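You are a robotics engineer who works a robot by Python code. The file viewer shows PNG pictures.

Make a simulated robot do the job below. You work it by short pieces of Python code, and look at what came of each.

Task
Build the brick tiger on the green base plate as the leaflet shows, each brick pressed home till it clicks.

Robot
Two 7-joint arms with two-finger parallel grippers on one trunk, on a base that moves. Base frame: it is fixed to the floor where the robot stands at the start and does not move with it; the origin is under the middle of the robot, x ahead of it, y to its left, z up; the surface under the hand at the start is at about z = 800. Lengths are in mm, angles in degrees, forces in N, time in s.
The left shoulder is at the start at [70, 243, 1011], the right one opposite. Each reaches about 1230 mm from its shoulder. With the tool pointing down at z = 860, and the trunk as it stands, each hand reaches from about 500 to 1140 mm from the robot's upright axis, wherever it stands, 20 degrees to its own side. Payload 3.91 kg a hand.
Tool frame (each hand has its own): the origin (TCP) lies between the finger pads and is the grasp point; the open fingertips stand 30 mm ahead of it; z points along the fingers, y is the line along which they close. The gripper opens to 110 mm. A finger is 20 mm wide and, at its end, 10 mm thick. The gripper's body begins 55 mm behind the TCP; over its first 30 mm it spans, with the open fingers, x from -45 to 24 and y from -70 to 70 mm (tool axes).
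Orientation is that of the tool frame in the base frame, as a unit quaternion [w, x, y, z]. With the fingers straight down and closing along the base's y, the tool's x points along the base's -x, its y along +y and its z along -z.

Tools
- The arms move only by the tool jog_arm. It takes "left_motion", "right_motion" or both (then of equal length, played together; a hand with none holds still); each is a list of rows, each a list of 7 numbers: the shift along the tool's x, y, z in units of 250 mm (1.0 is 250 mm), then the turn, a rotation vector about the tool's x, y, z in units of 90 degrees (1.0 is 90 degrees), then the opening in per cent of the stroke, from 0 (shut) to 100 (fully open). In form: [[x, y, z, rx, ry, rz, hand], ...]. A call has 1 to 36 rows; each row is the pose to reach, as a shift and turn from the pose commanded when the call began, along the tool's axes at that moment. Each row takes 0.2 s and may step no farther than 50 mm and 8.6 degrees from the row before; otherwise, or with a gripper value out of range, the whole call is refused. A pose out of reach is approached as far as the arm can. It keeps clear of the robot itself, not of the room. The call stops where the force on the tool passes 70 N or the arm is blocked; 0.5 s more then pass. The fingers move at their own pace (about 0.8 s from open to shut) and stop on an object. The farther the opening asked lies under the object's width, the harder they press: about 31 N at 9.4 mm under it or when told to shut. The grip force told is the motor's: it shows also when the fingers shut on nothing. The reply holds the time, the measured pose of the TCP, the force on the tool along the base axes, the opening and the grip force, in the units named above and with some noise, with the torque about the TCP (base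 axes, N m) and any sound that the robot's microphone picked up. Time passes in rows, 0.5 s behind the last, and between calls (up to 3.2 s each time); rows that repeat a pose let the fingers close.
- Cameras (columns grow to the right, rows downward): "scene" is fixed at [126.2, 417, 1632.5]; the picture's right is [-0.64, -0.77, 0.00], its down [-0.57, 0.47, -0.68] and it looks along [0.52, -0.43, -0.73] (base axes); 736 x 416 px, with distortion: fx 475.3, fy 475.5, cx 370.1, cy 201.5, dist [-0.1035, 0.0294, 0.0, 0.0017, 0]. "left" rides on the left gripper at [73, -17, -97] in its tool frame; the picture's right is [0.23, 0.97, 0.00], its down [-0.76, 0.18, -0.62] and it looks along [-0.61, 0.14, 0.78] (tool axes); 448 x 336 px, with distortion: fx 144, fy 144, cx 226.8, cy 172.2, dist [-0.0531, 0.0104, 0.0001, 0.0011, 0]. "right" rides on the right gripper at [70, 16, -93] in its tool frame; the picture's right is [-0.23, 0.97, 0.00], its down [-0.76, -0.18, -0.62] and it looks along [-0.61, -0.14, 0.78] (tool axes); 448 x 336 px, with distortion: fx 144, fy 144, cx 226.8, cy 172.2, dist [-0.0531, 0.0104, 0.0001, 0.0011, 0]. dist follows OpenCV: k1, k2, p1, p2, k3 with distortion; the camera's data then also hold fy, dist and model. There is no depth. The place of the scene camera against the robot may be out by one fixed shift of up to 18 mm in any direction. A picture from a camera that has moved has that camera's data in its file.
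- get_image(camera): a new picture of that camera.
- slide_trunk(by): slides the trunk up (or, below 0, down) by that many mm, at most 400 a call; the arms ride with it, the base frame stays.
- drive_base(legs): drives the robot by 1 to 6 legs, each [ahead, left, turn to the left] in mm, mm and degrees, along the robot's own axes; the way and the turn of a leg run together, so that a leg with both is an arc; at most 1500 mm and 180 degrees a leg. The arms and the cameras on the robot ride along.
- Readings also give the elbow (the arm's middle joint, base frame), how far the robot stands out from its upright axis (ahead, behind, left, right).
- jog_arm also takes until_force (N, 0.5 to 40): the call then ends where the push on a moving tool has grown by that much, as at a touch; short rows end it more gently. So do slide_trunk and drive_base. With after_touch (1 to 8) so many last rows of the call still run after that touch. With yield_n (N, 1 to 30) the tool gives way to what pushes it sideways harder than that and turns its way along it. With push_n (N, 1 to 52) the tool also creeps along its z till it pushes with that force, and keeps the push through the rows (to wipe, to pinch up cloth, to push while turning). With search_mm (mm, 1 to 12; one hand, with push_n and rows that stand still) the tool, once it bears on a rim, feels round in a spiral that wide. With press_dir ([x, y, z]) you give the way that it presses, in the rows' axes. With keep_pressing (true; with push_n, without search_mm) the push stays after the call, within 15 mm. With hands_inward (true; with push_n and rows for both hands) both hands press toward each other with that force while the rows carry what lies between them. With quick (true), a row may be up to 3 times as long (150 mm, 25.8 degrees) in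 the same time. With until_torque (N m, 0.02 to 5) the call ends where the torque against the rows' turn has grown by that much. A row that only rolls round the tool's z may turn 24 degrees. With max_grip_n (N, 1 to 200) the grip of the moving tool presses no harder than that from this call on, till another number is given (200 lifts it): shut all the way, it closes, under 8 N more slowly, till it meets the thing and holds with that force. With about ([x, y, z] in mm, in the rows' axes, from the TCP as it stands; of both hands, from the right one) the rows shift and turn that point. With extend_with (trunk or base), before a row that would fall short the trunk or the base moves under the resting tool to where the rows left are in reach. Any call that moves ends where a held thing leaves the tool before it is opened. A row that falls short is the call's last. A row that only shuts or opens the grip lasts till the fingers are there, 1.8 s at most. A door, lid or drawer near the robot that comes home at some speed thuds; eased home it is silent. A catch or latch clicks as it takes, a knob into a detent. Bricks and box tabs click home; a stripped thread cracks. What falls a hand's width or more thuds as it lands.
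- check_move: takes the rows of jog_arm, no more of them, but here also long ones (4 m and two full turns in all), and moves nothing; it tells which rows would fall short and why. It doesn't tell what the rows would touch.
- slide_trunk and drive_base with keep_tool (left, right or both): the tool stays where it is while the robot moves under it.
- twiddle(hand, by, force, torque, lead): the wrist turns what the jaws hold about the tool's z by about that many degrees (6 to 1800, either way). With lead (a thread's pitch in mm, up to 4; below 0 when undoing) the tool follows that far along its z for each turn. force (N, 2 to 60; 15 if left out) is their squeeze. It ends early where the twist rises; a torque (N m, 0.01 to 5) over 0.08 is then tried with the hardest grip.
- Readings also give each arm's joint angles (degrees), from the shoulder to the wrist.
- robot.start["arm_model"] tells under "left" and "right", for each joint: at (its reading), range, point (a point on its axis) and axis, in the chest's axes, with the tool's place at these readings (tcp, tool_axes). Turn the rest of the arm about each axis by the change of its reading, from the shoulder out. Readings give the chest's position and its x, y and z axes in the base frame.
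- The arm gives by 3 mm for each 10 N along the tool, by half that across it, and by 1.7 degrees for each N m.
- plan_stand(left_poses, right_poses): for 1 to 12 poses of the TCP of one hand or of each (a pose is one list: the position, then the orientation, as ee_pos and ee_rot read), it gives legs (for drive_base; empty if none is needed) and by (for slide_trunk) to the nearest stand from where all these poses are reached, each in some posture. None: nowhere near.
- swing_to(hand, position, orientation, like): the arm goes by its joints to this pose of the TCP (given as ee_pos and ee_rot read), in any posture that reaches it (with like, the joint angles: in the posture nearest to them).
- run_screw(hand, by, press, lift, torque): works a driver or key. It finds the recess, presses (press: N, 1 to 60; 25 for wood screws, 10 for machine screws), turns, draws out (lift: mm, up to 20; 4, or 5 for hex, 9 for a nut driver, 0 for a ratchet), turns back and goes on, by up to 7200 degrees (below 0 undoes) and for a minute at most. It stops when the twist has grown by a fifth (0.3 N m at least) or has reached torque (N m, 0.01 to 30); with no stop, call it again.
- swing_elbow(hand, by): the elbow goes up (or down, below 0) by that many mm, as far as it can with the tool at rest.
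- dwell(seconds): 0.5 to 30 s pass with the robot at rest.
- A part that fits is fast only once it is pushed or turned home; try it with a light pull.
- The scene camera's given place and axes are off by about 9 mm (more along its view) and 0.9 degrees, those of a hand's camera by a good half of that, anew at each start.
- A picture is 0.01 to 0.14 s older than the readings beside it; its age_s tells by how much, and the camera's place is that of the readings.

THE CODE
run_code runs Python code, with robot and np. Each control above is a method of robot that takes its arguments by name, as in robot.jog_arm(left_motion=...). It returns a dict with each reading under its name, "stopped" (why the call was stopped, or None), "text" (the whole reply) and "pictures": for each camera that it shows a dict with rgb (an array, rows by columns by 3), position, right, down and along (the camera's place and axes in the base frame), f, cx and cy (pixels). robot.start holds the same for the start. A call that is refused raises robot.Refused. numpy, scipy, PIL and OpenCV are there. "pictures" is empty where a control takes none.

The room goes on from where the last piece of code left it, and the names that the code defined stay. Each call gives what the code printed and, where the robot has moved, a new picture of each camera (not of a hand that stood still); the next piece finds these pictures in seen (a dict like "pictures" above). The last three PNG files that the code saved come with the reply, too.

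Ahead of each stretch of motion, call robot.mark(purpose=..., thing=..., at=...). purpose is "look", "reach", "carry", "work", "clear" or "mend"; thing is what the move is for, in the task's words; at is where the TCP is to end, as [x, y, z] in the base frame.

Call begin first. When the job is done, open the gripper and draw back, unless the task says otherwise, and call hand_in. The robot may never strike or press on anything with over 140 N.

Request:
begin()

```text
The code runs in /workdir/runs/start0.
time_s: 0.0
left_ee_pos: [820.1, 366.3, 1084.6]
left_ee_rot: [0.0, 0.0, 1.0, 0.0]
left_force: [0.0, 0.2, 0.0]
left_torque: [-0.01, -0.01, 0.02]
left_gripper_width: 109.8
left_finger_force: 0.0
left_joint angles: [96.1, 49.5, -68.8, 88.8, 93.4, -115.4, 40.7]
left_elbow: [445.7, 631.7, 1062.6]
right_ee_pos: [829.7, -313.4, 1074.9]
right_ee_rot: [-0.001, 0.0, 1.0, -0.001]
right_force: [-0.6, -0.1, 0.2]
right_torque: [0.0, -0.01, -0.02]
right_gripper_width: 110.1
right_finger_force: 0.1
right_joint angles: [94.4, 45.3, -67.4, 88.8, -87.6, 115.4, -135.5]
right_elbow: [470.4, -603.1, 1056.0]
trunk travel left (down, up): [-456.0, 484.0]
robot x, y, heading: [1.1, 0.2, -0.2]
stands out: [897.0, 270.0, 725.0, 699.0]
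chest position: [10.4, 1.7, 1010.8]
chest axes: [[0.9999, 0.0, -0.0104], [0.0, 1.0, -0.0003], [0.0104, 0.0003, 0.9999]]
at 0 s; pictures: scene, right, left
```

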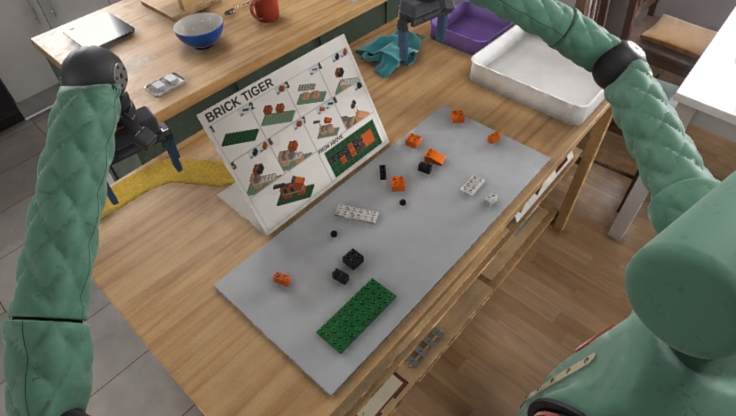

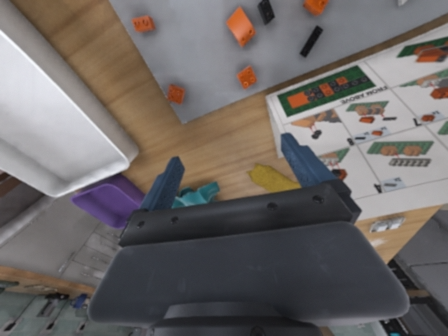

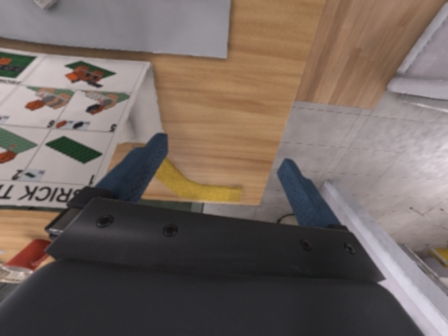

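```python
import numpy as np, cv2
from PIL import Image
print(robot.start.keys())
P=robot.start['pictures']
for k,v in P.items():
    print(k,{a:(b if a!='rgb' else b.shape) for a,b in v.items()})
print(robot.start['arm_model'])
def crop(pic,x0,y0,x1,y1,s,name):
    im=pic['rgb'] if isinstance(pic,dict) else pic
    c=cv2.resize(np.ascontiguousarray(im[y0:y1,x0:x1]),None,fx=s,fy=s,interpolation=cv2.INTER_CUBIC)
    Image.fromarray(np.clip(c,0,255).astype(np.uint8)).save(name)
ims=[robot.get_image(camera='scene') for i in range(12)]
print(ims[0].keys(), ims[0]['text'])
avg=np.mean([r['pictures']['scene']['rgb'].astype(np.float32) for r in ims],0)
crop(avg,190,25,400,240,5,'a.png')
crop(avg,250,95,560,370,4,'b.png')
```

```text
dict_keys(['stopped', 'text', 'time_s', 'left_ee_pos', 'left_ee_rot', 'left_force', 'left_torque', 'left_gripper_width', 'left_finger_force', 'left_joint angles', 'left_elbow', 'right_ee_pos', 'right_ee_rot', 'right_force', 'right_torque', 'right_gripper_width', 'right_finger_force', 'right_joint angles', 'right_elbow', 'trunk travel left (down, up)', 'robot x, y, heading', 'stands out', 'chest position', 'chest axes', 'pictures', 'arm_model'])
scene {'position': array([ 126.2,  417. , 1632.5]), 'right': array([-0.6364, -0.7714,  0.    ]), 'down': array([-0.5668,  0.4676, -0.6783]), 'along': array([ 0.5233, -0.4317, -0.7347]), 'f': 475.3, 'cx': 370.1, 'cy': 201.5, 'fy': 475.5, 'dist': array([-0.1035,  0.0294,  0.    ,  0.0017,  0.    ]), 'model': 'radial', 'age_s': 0.084, 'rgb': (416, 736, 3)}
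right {'position': array([ 760.6, -297.7, 1170.1]), 'right': array([ 0.2278,  0.9737, -0.0015]), 'down': array([ 0.7617, -0.1773,  0.6233]), 'along': array([ 0.6066, -0.1431, -0.782 ]), 'f': 144.0, 'cx': 226.8, 'cy': 172.2, 'fy': 144.0, 'dist': array([-0.0531,  0.0104,  0.0001,  0.0011,  0.    ]), 'model': 'radial', 'age_s': 0.031, 'rgb': (336, 448, 3)}
left {'position': array([ 750.1,  349.6, 1182.6]), 'right': array([-2.273e-01,  9.738e-01,  5.000e-04]), 'down': array([0.7623, 0.1776, 0.6224]), 'along': array([ 0.6061,  0.1418, -0.7828]), 'f': 144.0, 'cx': 226.8, 'cy': 172.2, 'fy': 144.0, 'dist': array([-0.0531,  0.0104,  0.0001,  0.0011,  0.    ]), 'model': 'radial', 'age_s': 0.033, 'rgb': (336, 448, 3)}
{'left': {'at': [96.07, 49.47, -68.84, 88.75, 93.36, -115.41, 40.72], 'range': [[-66.0, 170.0], [-23.0, 147.0], [-147.0, 147.0], [2.0, 144.0], [-164.0, 164.0], [-115.0, 115.0], [-172.0, 172.0]], 'point': [[59.4, 155.6, 1.4], [59.4, 242.2, 1.5], [164.2, 365.5, 13.7], [433.1, 630.7, 58.7], [564.5, 565.2, 131.8], [794.0, 365.1, 281.9], [795.1, 365.2, 226.9]], 'axis': [[0.0, -1.0, -0.0003], [-0.1161, -0.0003, 0.9932], [-0.6455, -0.76, -0.0757], [0.3807, -0.2343, -0.8945], [-0.676, 0.5895, -0.4422], [-0.6521, -0.758, -0.0136], [-0.0198, -0.0008, 0.9998]], 'slides': [False, False, False, False, False, False, False], 'tcp': [797.8, 365.3, 91.9], 'tool_axes': [[-0.9998, -0.0002, -0.0198], [-0.0003, 1.0, 0.0008], [0.0198, 0.0008, -0.9998]]}, 'right': {'at': [94.39, 45.34, -67.37, 88.81, -87.6, 115.42, -135.46], 'range': [[-66.0, 170.0], [-23.0, 147.0], [-147.0, 147.0], [2.0, 144.0], [-164.0, 164.0], [-115.0, 115.0], [-172.0, 172.0]], 'point': [[59.5, -156.2, 1.3], [59.5, -242.8, 1.3], [173.1, -358.2, 11.2], [461.2, -603.4, 50.6], [588.1, -529.1, 123.1], [803.7, -314.0, 273.1],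 [804.8, -314.0, 218.1]], 'axis': [[0.0, -1.0, -0.0003], [0.087, 0.0003, -0.9962], [0.7002, -0.7113, 0.0609], [-0.353, -0.2707, 0.8956], [0.6351, 0.6336, 0.4418], [-0.7013, 0.7127, -0.0142], [0.0199, -0.0002, -0.9998]], 'slides': [False, False, False, False, False, False, False], 'tcp': [807.5, -314.1, 83.1], 'tool_axes': [[-0.9998, 0.0, -0.0199], [0.0, 1.0, -0.0002], [0.0199, -0.0002, -0.9998]]}}
dict_keys(['stopped', 'text', 'taken', 'pictures']) taken
at 0 s; pictures: a.png, b.png
```

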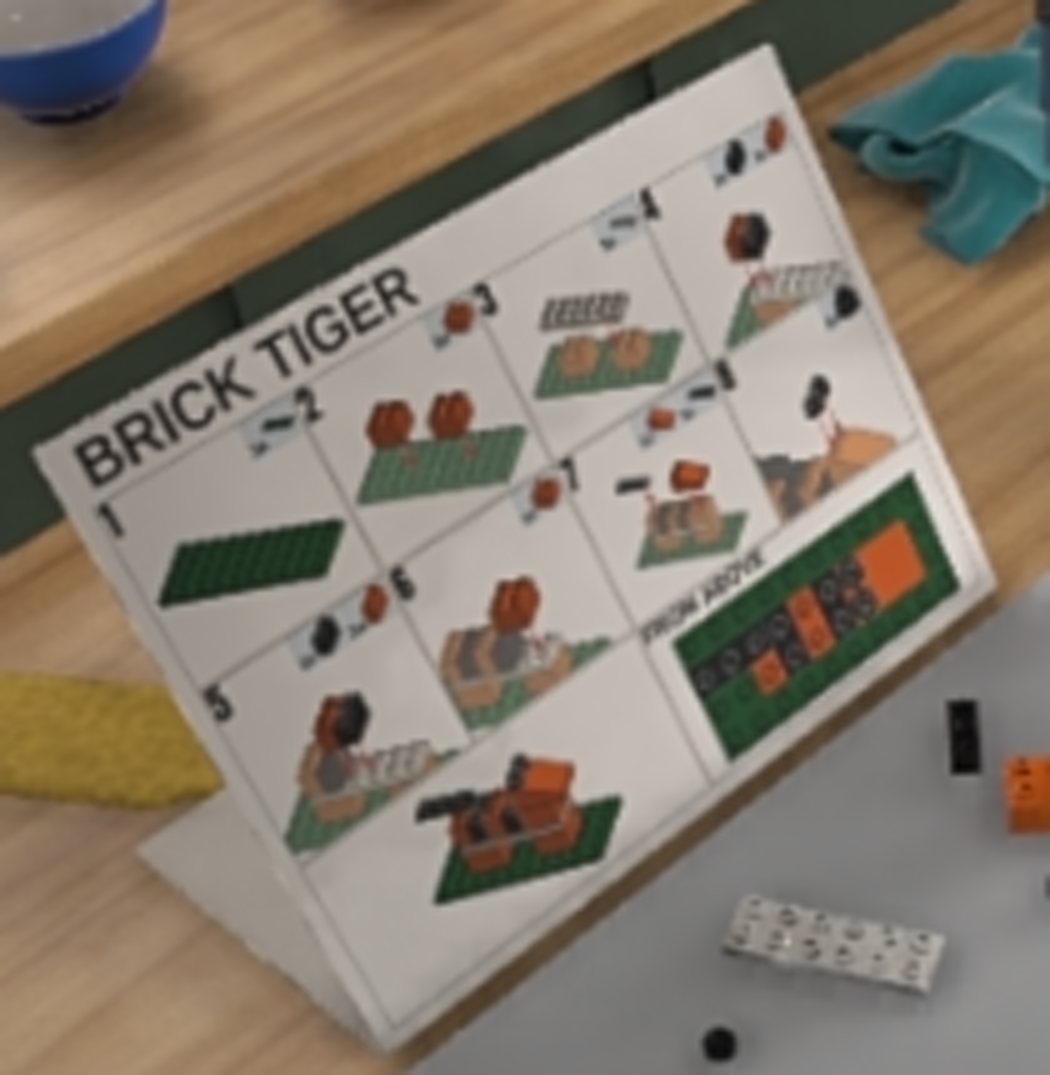

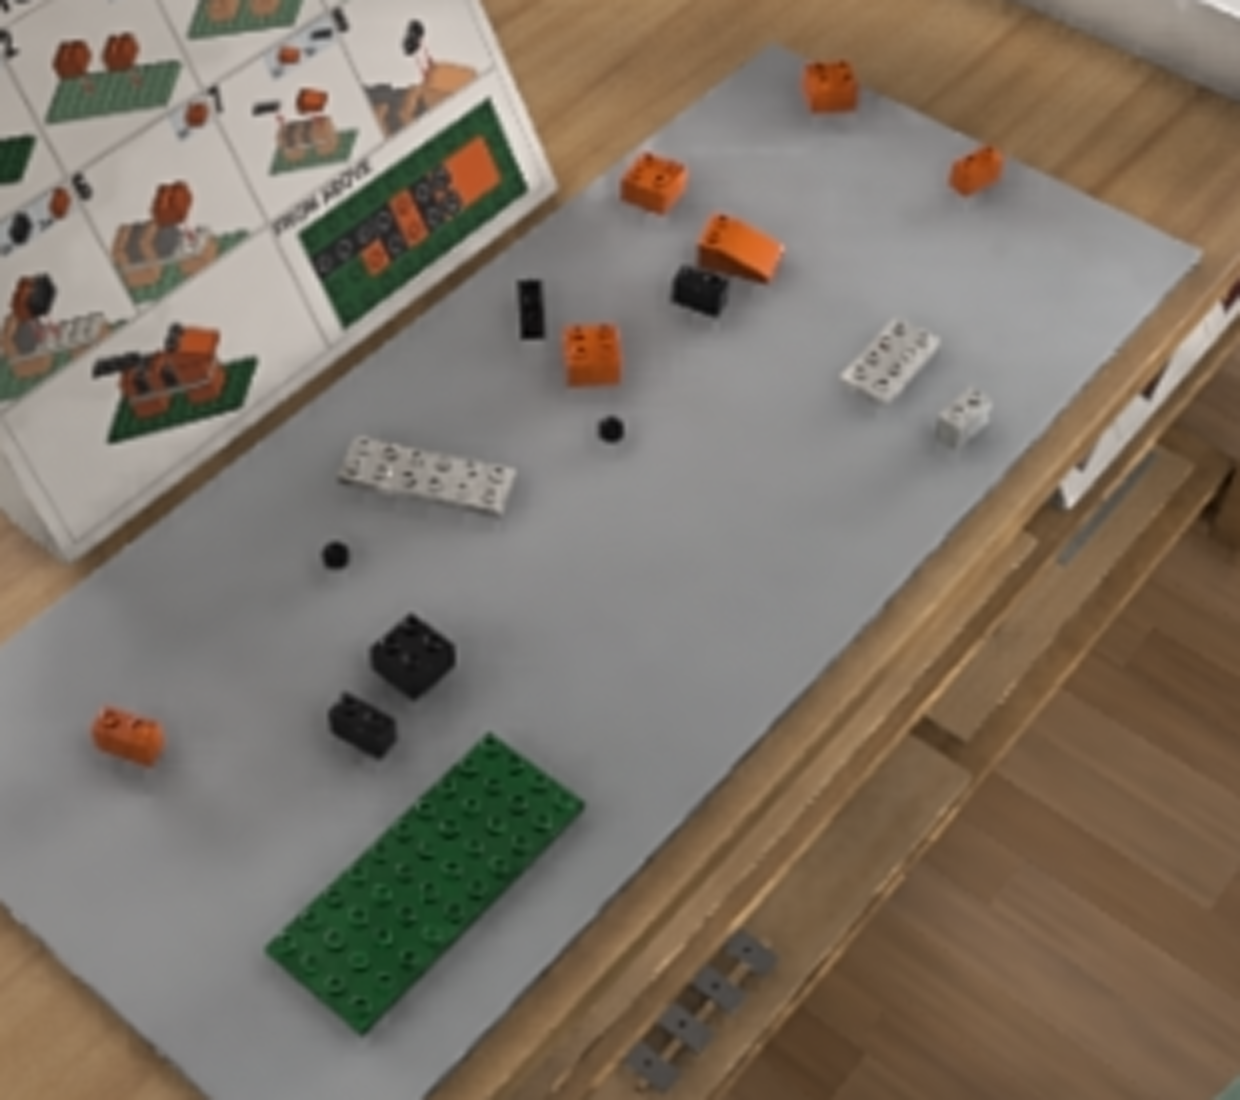

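```python
from scipy.spatial.transform import Rotation as Rot
def camR(p): 
    M=np.array([p['right'],p['down'],p['along']],float)
    u,s,vt=np.linalg.svd(M); return u@vt
def proj(p,X):
    X=np.asarray(X,float); sh=X.shape[:-1]
    c=(X.reshape(-1,3)-p['position'])@camR(p).T
    x=c[:,0]/c[:,2]; y=c[:,1]/c[:,2]
    k1,k2,p1,p2,k3=p['dist']; r2=x*x+y*y
    d=1+k1*r2+k2*r2*r2+k3*r2**3
    xd=x*d+2*p1*x*y+p2*(r2+2*x*x); yd=y*d+p1*(r2+2*y*y)+2*p2*x*y
    u=p['f']*xd+p['cx']; v=p['fy']*yd+p['cy']
    bad=c[:,2]<=1
    u[bad]=-1e4; v[bad]=-1e4
    return np.stack([u,v],-1).reshape(sh+(2,))
def ray(p,uv):
    uv=np.asarray(uv,float).reshape(-1,2)
    xd=(uv[:,0]-p['cx'])/p['f']; yd=(uv[:,1]-p['cy'])/p['fy']
    k1,k2,p1,p2,k3=p['dist']; x=xd.copy(); y=yd.copy()
    for i in range(50):
        r2=x*x+y*y; d=1+k1*r2+k2*r2*r2+k3*r2**3
        x=(xd-(2*p1*x*y+p2*(r2+2*x*x)))/d; y=(yd-(p1*(r2+2*y*y)+2*p2*x*y))/d
    D=np.stack([x,y,np.ones_like(x)],-1)@camR(p)
    return D/np.linalg.norm(D,axis=1,keepdims=True)
def onz(p,uv,z):
    D=ray(p,uv); t=(z-p['position'][2])/D[:,2]
    return np.squeeze(p['position']+D*t[:,None])
def grab(cam,n=8):
    r=[robot.get_image(camera=cam)['pictures'][cam] for i in range(n)]
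    p=dict(r[-1]); p['rgb']=np.mean([q['rgb'].astype(np.float32) for q in r],0)
    for k in ['position','right','down','along']: p[k]=np.mean([q[k] for q in r],0)
    return p
def save(a,name): Image.fromarray(np.clip(a,0,255).astype(np.uint8)).save(name)
def rect(p,O,U,V,w,h,s,interp=cv2.INTER_CUBIC):
    uu,vv=np.meshgrid(np.arange(int(w*s))/s,np.arange(int(h*s))/s)
    X=np.asarray(O,float)+uu[...,None]*np.asarray(U,float)+vv[...,None]*np.asarray(V,float)
    m=proj(p,X).astype(np.float32)
    return cv2.remap(p['rgb'].astype(np.float32),m[...,0],m[...,1],interp)
def top(p,x0,x1,y0,y1,z,s,grid=50):
    # up=+x, right=-y
    im=np.clip(rect(p,[x1,y1,z],[0,-1,0],[-1,0,0],y1-y0,x1-x0,s),0,255).astype(np.uint8).copy()
    if grid:
        for x in np.arange(np.ceil(x0/grid)*grid,x1,grid):
            r=int((x1-x)*s); cv2.line(im,(0,r),(12,r),(255,255,0),1); cv2.putText(im,str(int(x)),(14,r+4),0,0.4,(255,255,0),1)
            for y in np.arange(np.ceil(y0/grid)*grid,y1,grid):
                cv2.drawMarker(im,(int((y1-y)*s),r),(0,255,255),cv2.MARKER_CROSS,5,1)
        for y in np.arange(np.ceil(y0/grid)*grid,y1,grid):
            c=int((y1-y)*s); cv2.line(im,(c,0),(c,12),(255,255,0),1); cv2.putText(im,str(int(y)),(c-10,24),0,0.4,(255,255,0),1)
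    return im
S0=grab('scene',24); R0=grab('right',24); L0=grab('left',24)
np.set_printoptions(precision=2,suppress=True,linewidth=160)
save(top(S0,420,850,-420,350,800,1.8),'a.png')
save(top(R0,420,850,-420,350,800,1.8),'b.png')
save(top(L0,420,850,-420,350,800,1.8),'c.png')
print(onz(S0,[[250+268/4,95+948/4],[250+490/4,95+735/4],[250+584/4,95+802/4],[250+362/4,95+1032/4]],805))
```

```text
[[519.11 224.16 805.  ]
 [544.96  65.17 805.  ]
 [484.06  54.35 805.  ]
 [456.81 215.33 805.  ]]
at 0 s; pictures: a.png, b.png, c.png
```

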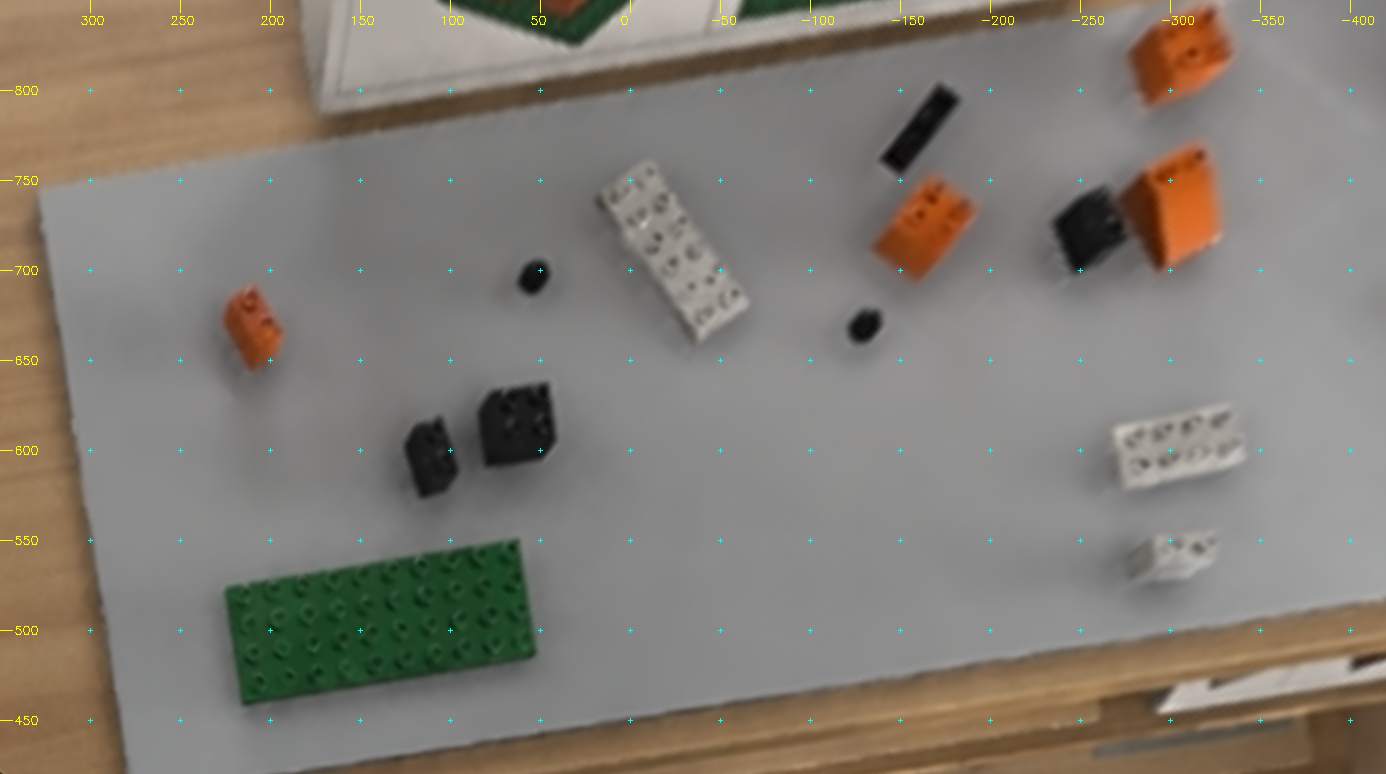

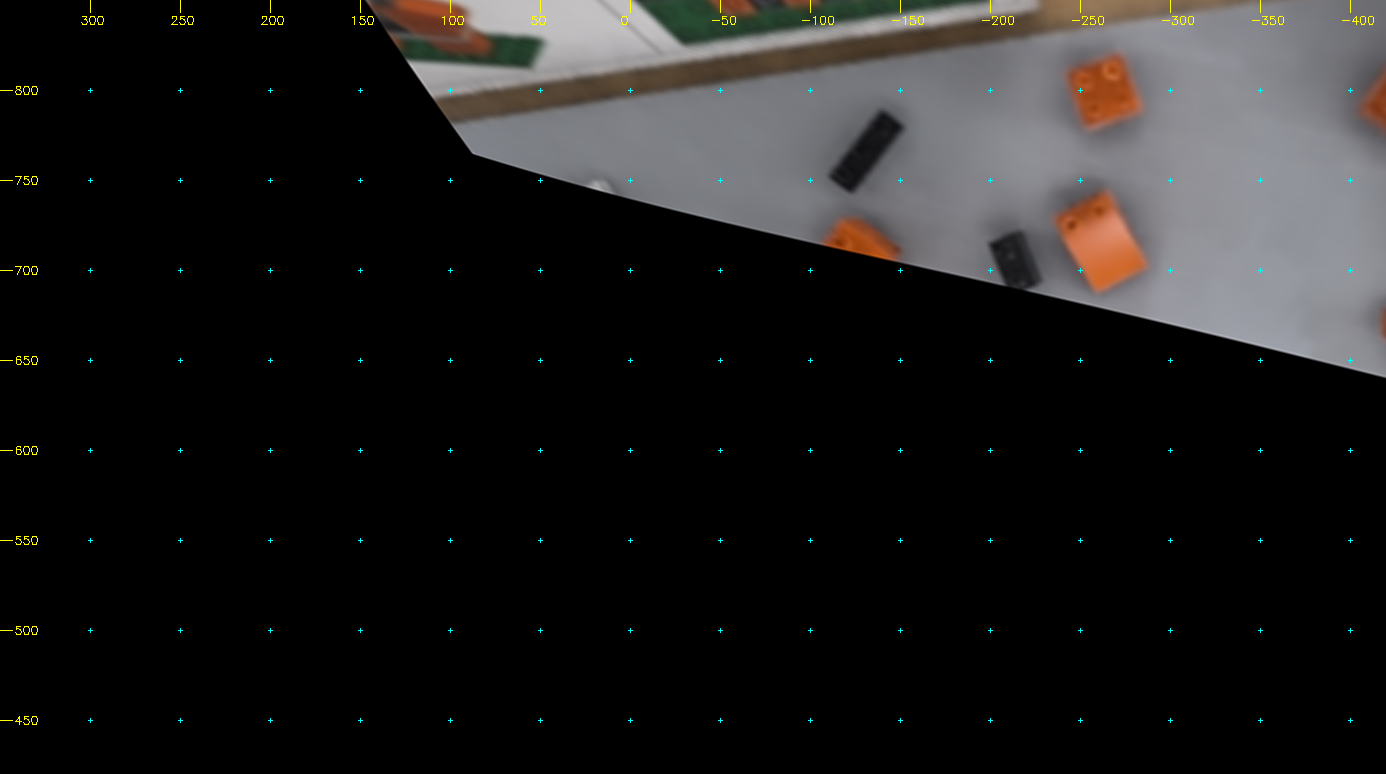

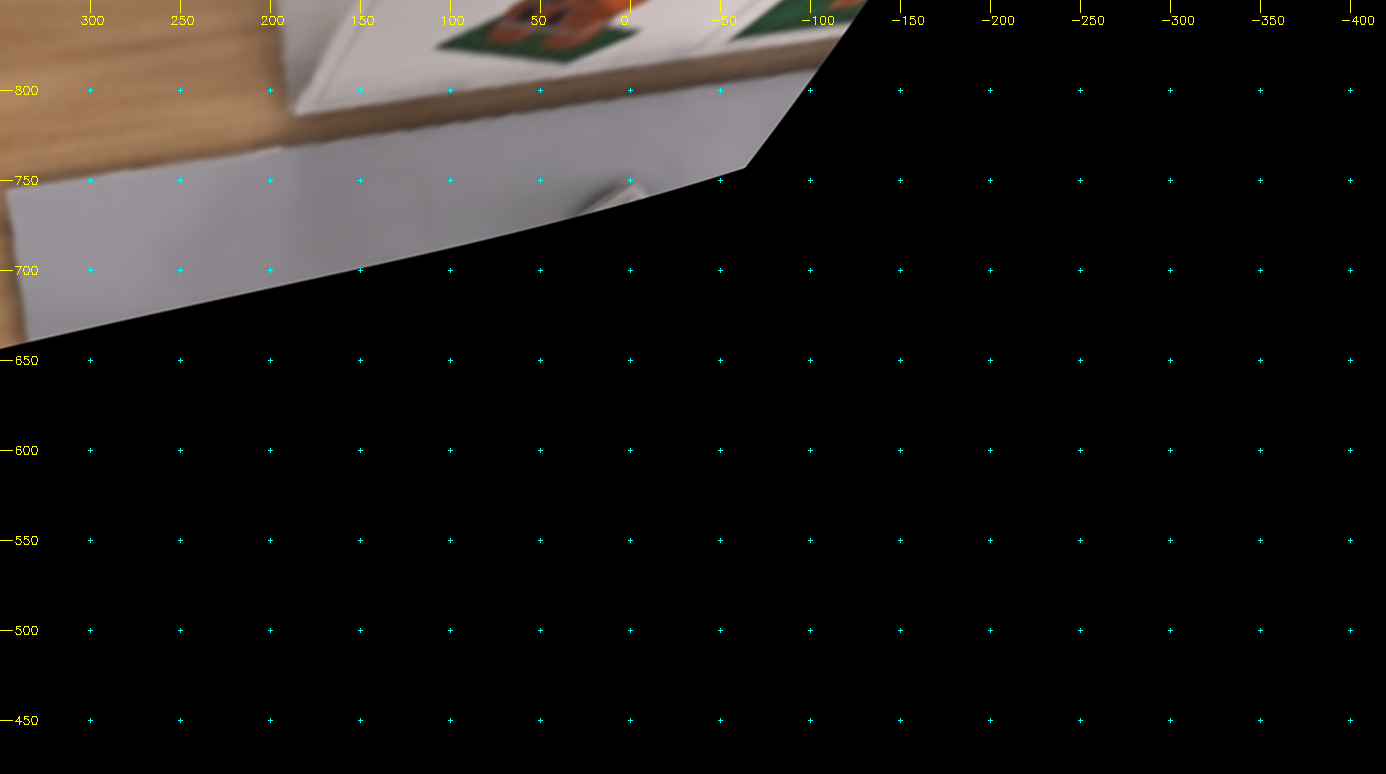

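```python
cs=np.array([[190+33/5,25+447/5],[190+770/5,25+42/5],[190+998/5,25+588/5],[190+385/5,25+1052/5]])-0.4
BL=onz(S0,cs[3],800);BR=onz(S0,cs[2],800)
print(BL,BR,np.linalg.norm(BL-BR))
U=(BR-BL)/np.linalg.norm(BR-BL)
def hit(p,uv,O,n):
    D=ray(p,uv)[0]; return p['position']+D*((O-p['position'])@n)/(D@n)
TL=hit(S0,cs[0],BL,U);TR=hit(S0,cs[1],BR,U);print(TL,TR,np.linalg.norm(TL-BL),np.linalg.norm(TR-BR))
V=(BL-TL)/np.linalg.norm(BL-TL)
im=rect(S0,TL-10*U-10*V,U,V,450,310,3.5,cv2.INTER_LANCZOS4)
def sharp(im,s=3,a=1.0): return im+a*(im-cv2.GaussianBlur(im,(0,0),s))
save(sharp(im,5,1.0)*1.2,'a.png')
save(sharp(rect(R0,TL-30*U-10*V,U,V,450,310,3.5,cv2.INTER_LANCZOS4),5,1)*1.2,'b.png')
save(sharp(rect(L0,TL-30*U-10*V,U,V,450,310,3.5,cv2.INTER_LANCZOS4),5,1)*1.2,'c.png')
```

```text
[788.28 172.99 800.  ] [ 854.26 -250.42  800.  ] 428.51832071563376
[ 947.02  197.73 1057.22] [1009.13 -226.28 1064.14] 303.2751450359571 307.14848381600297
at 0 s; pictures: a.png, b.png, c.png
```

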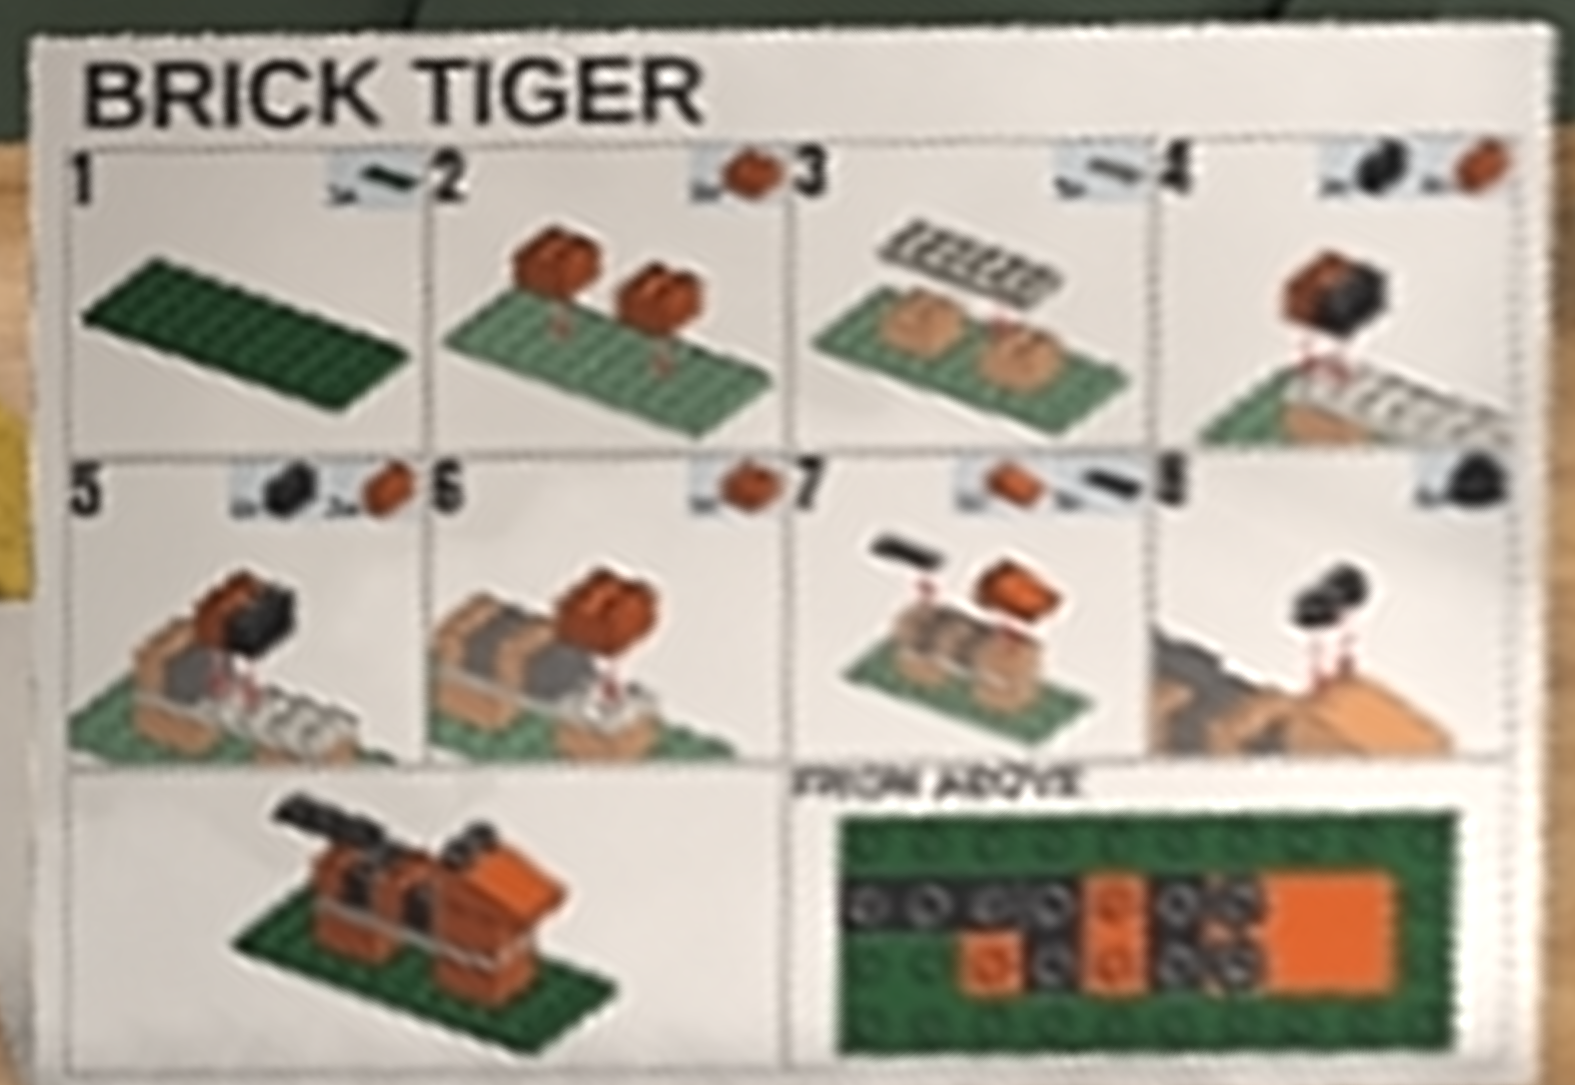

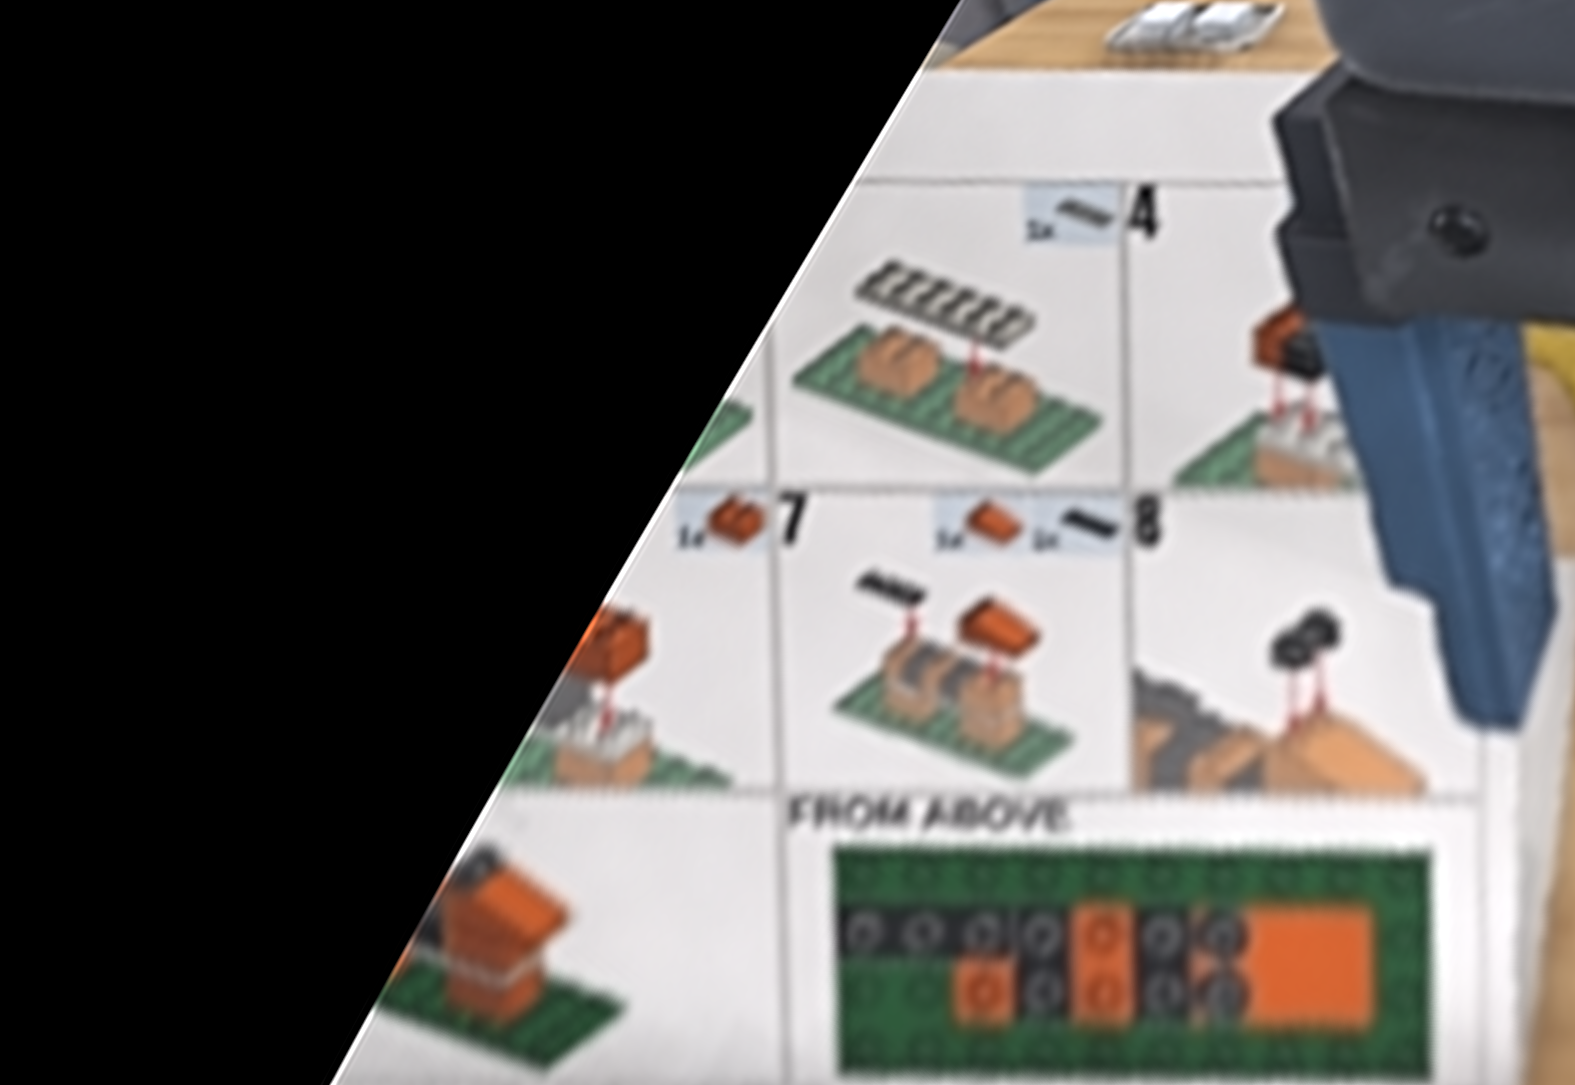

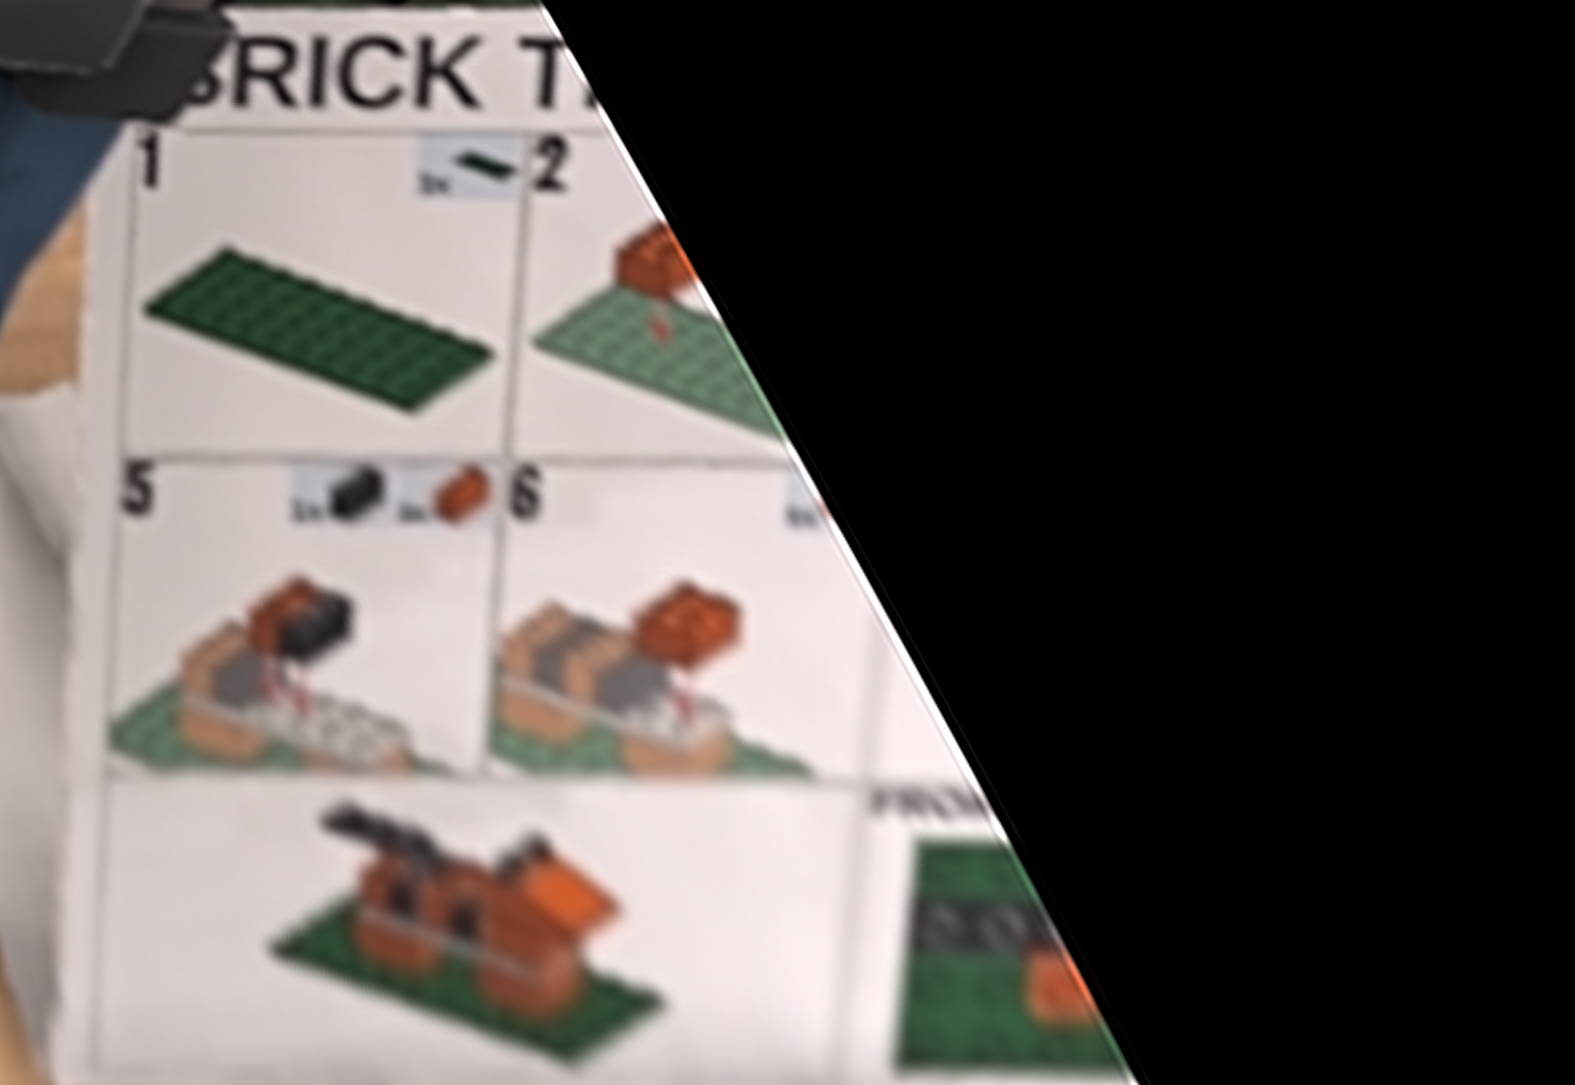

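```python
R_DOWN=np.diag([-1.,1,-1])
def Ryaw(psi): return Rot.from_euler('z',psi,degrees=True).as_matrix()@R_DOWN
def q2R(q): return Rot.from_quat([q[1],q[2],q[3],q[0]]).as_matrix()
def R2q(R):
    q=Rot.from_matrix(R).as_quat(); return [float(q[3]),float(q[0]),float(q[1]),float(q[2])]
st=robot.start
CMD={h:[np.array(st[h+'_ee_pos'],float),q2R(st[h+'_ee_rot']),100.] for h in ['left','right']}
def row(h,p,R,g):
    p0,R0_,_=CMD[h]
    d=R0_.T@(np.asarray(p,float)-p0)/250
    rv=Rot.from_matrix(R0_.T@R).as_rotvec(degrees=True)/90
    return [float(v) for v in list(d)+list(rv)+[g]]
for h in ['right','left']:
  for p,psi in [([500,155,900],-81),([500,155,840],-81),([495,195,930],-81),([500,155,900],99),([705,-128,835],-35),([665,225,835],-60)]:
    r=robot.check_move(**{h+'_motion':[row(h,p,Ryaw(psi),50)]})
    print(h,p,psi,r['text'])
print(r.keys())
save(top(S0,600,900,-560,-80,819,2.5),'a.png')
save(top(R0,600,900,-560,-80,819,2.5),'b.png')
```

```text
right [500, 155, 900] -81 every row is in reach
right [500, 155, 840] -81 every row is in reach
right [495, 195, 930] -81 every row is in reach
right [500, 155, 900] 99 every row is in reach
right [705, -128, 835] -35 every row is in reach
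right [665, 225, 835] -60 every row is in reach
left [500, 155, 900] -81 every row is in reach
left [500, 155, 840] -81 every row is in reach
left [495, 195, 930] -81 every row is in reach
left [500, 155, 900] 99 every row is in reach
left [705, -128, 835] -35 every row is in reach
left [665, 225, 835] -60 every row is in reach
dict_keys(['stopped', 'text', 'every row is in reach', 'pictures'])
at 0 s; pictures: scene, a.png, b.png
```

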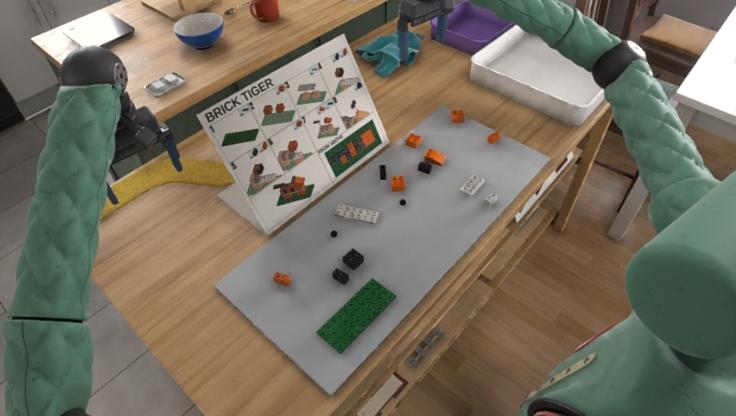

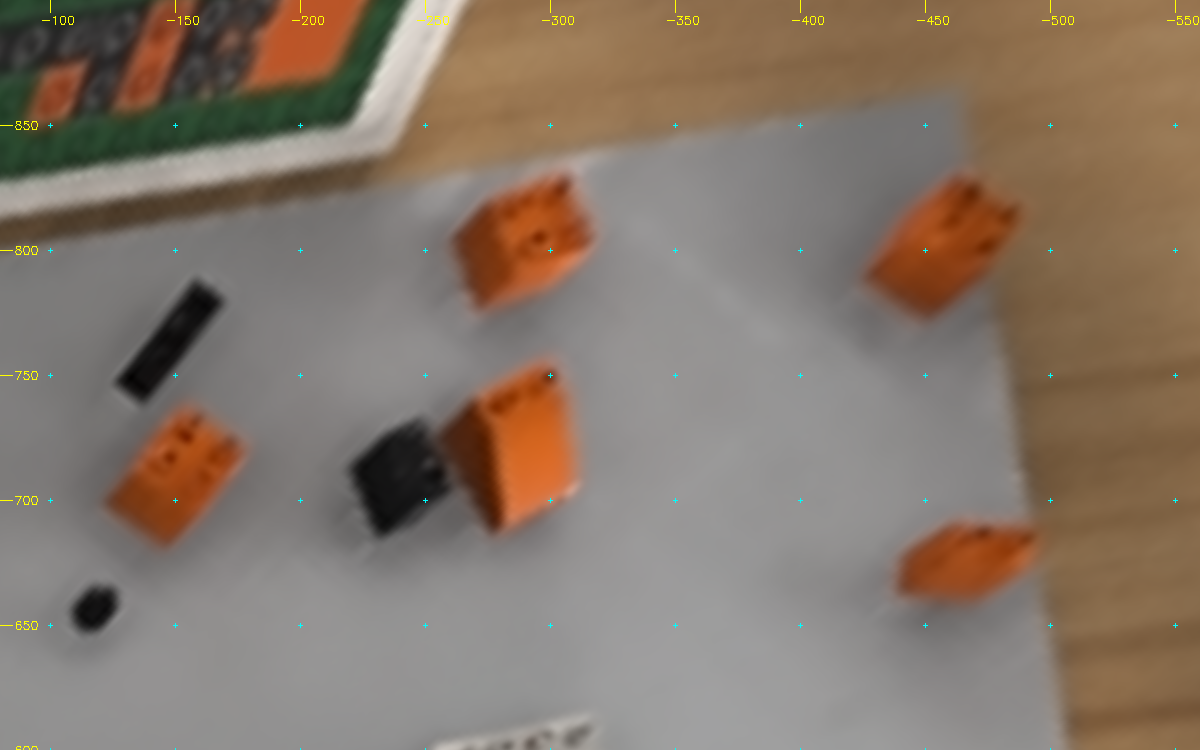

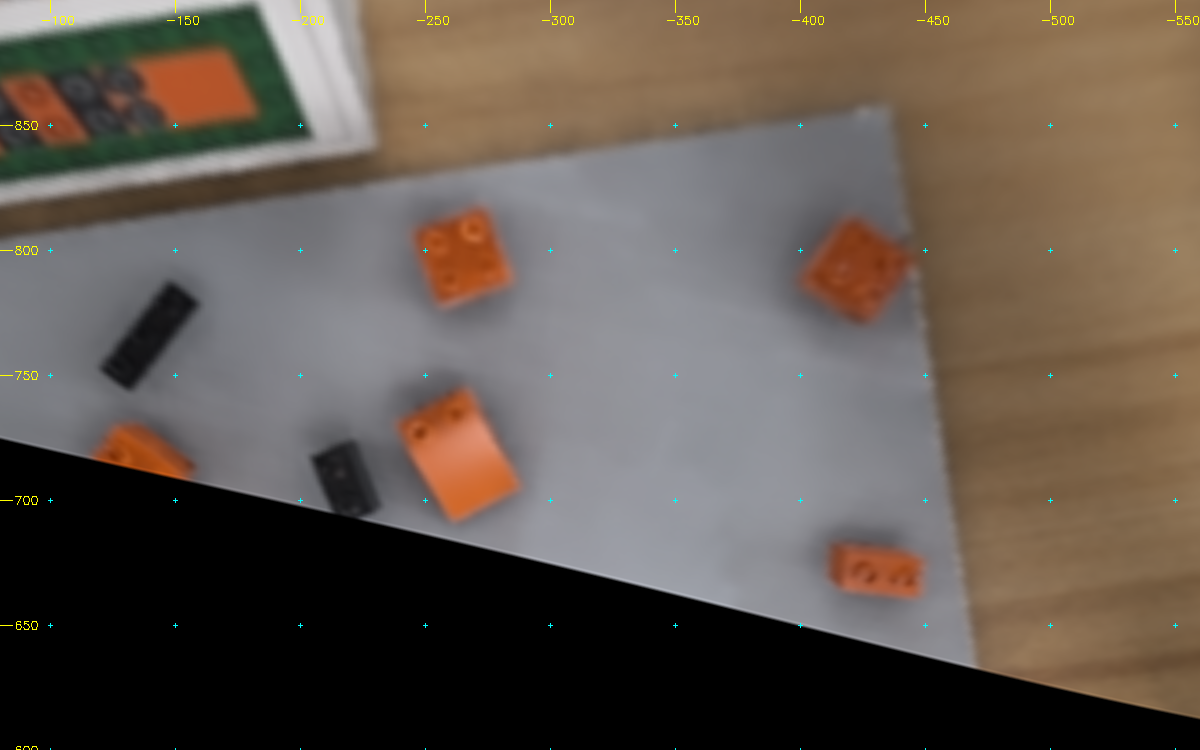

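```python
def tool2base(p,R,X): return np.asarray(X,float)@R.T+p
def view(pic,x0,y0,x1,y1,s,pts=None,lines=None,gain=1.0,gamma=1.0):
    c=cv2.resize(np.ascontiguousarray(pic['rgb'][y0:y1,x0:x1]).astype(np.float32),None,fx=s,fy=s,interpolation=cv2.INTER_CUBIC)
    c=(255*np.clip(c*gain/255,0,1)**gamma).astype(np.uint8).copy()
    f=lambda uv:(int(round(((uv[0]-x0+0.5)*s-0.5)*16)),int(round(((uv[1]-y0+0.5)*s-0.5)*16)))
    if pts is not None:
        for uv in np.asarray(pts).reshape(-1,2):
            if uv[0]>-1e3: cv2.circle(c,f(uv),24,(255,255,0),-1,cv2.LINE_AA,4)
    if lines is not None:
        for L in lines:
            for a,b in zip(L[:-1],L[1:]):
                if a[0]>-1e3 and b[0]>-1e3: cv2.line(c,f(a),f(b),(0,255,255),1,cv2.LINE_AA,4)
    return c
p,R,_=CMD['right']
Ls=[]
for sg in [1,-1]:
    Ls.append(proj(R0,tool2base(p,R,[[10,55*sg,0],[10,55*sg,30],[-10,55*sg,30],[-10,55*sg,0]])))
    Ls.append(proj(R0,tool2base(p,R,[[10,55*sg,30],[10,65*sg,30]])))
save(view(R0,120,115,360,235,6,lines=Ls,gamma=0.7),'a.png')
save(view(R0,120,115,360,235,6,gamma=0.7),'b.png')
print(R.T@(R0['position']-p), camR(R0)@R)
```

```text
[ 69.29  15.51 -95.09] [[-0.23  0.97 -0.  ]
 [-0.76 -0.18 -0.62]
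 [-0.61 -0.14  0.78]]
at 0 s; pictures: a.png, b.png
```

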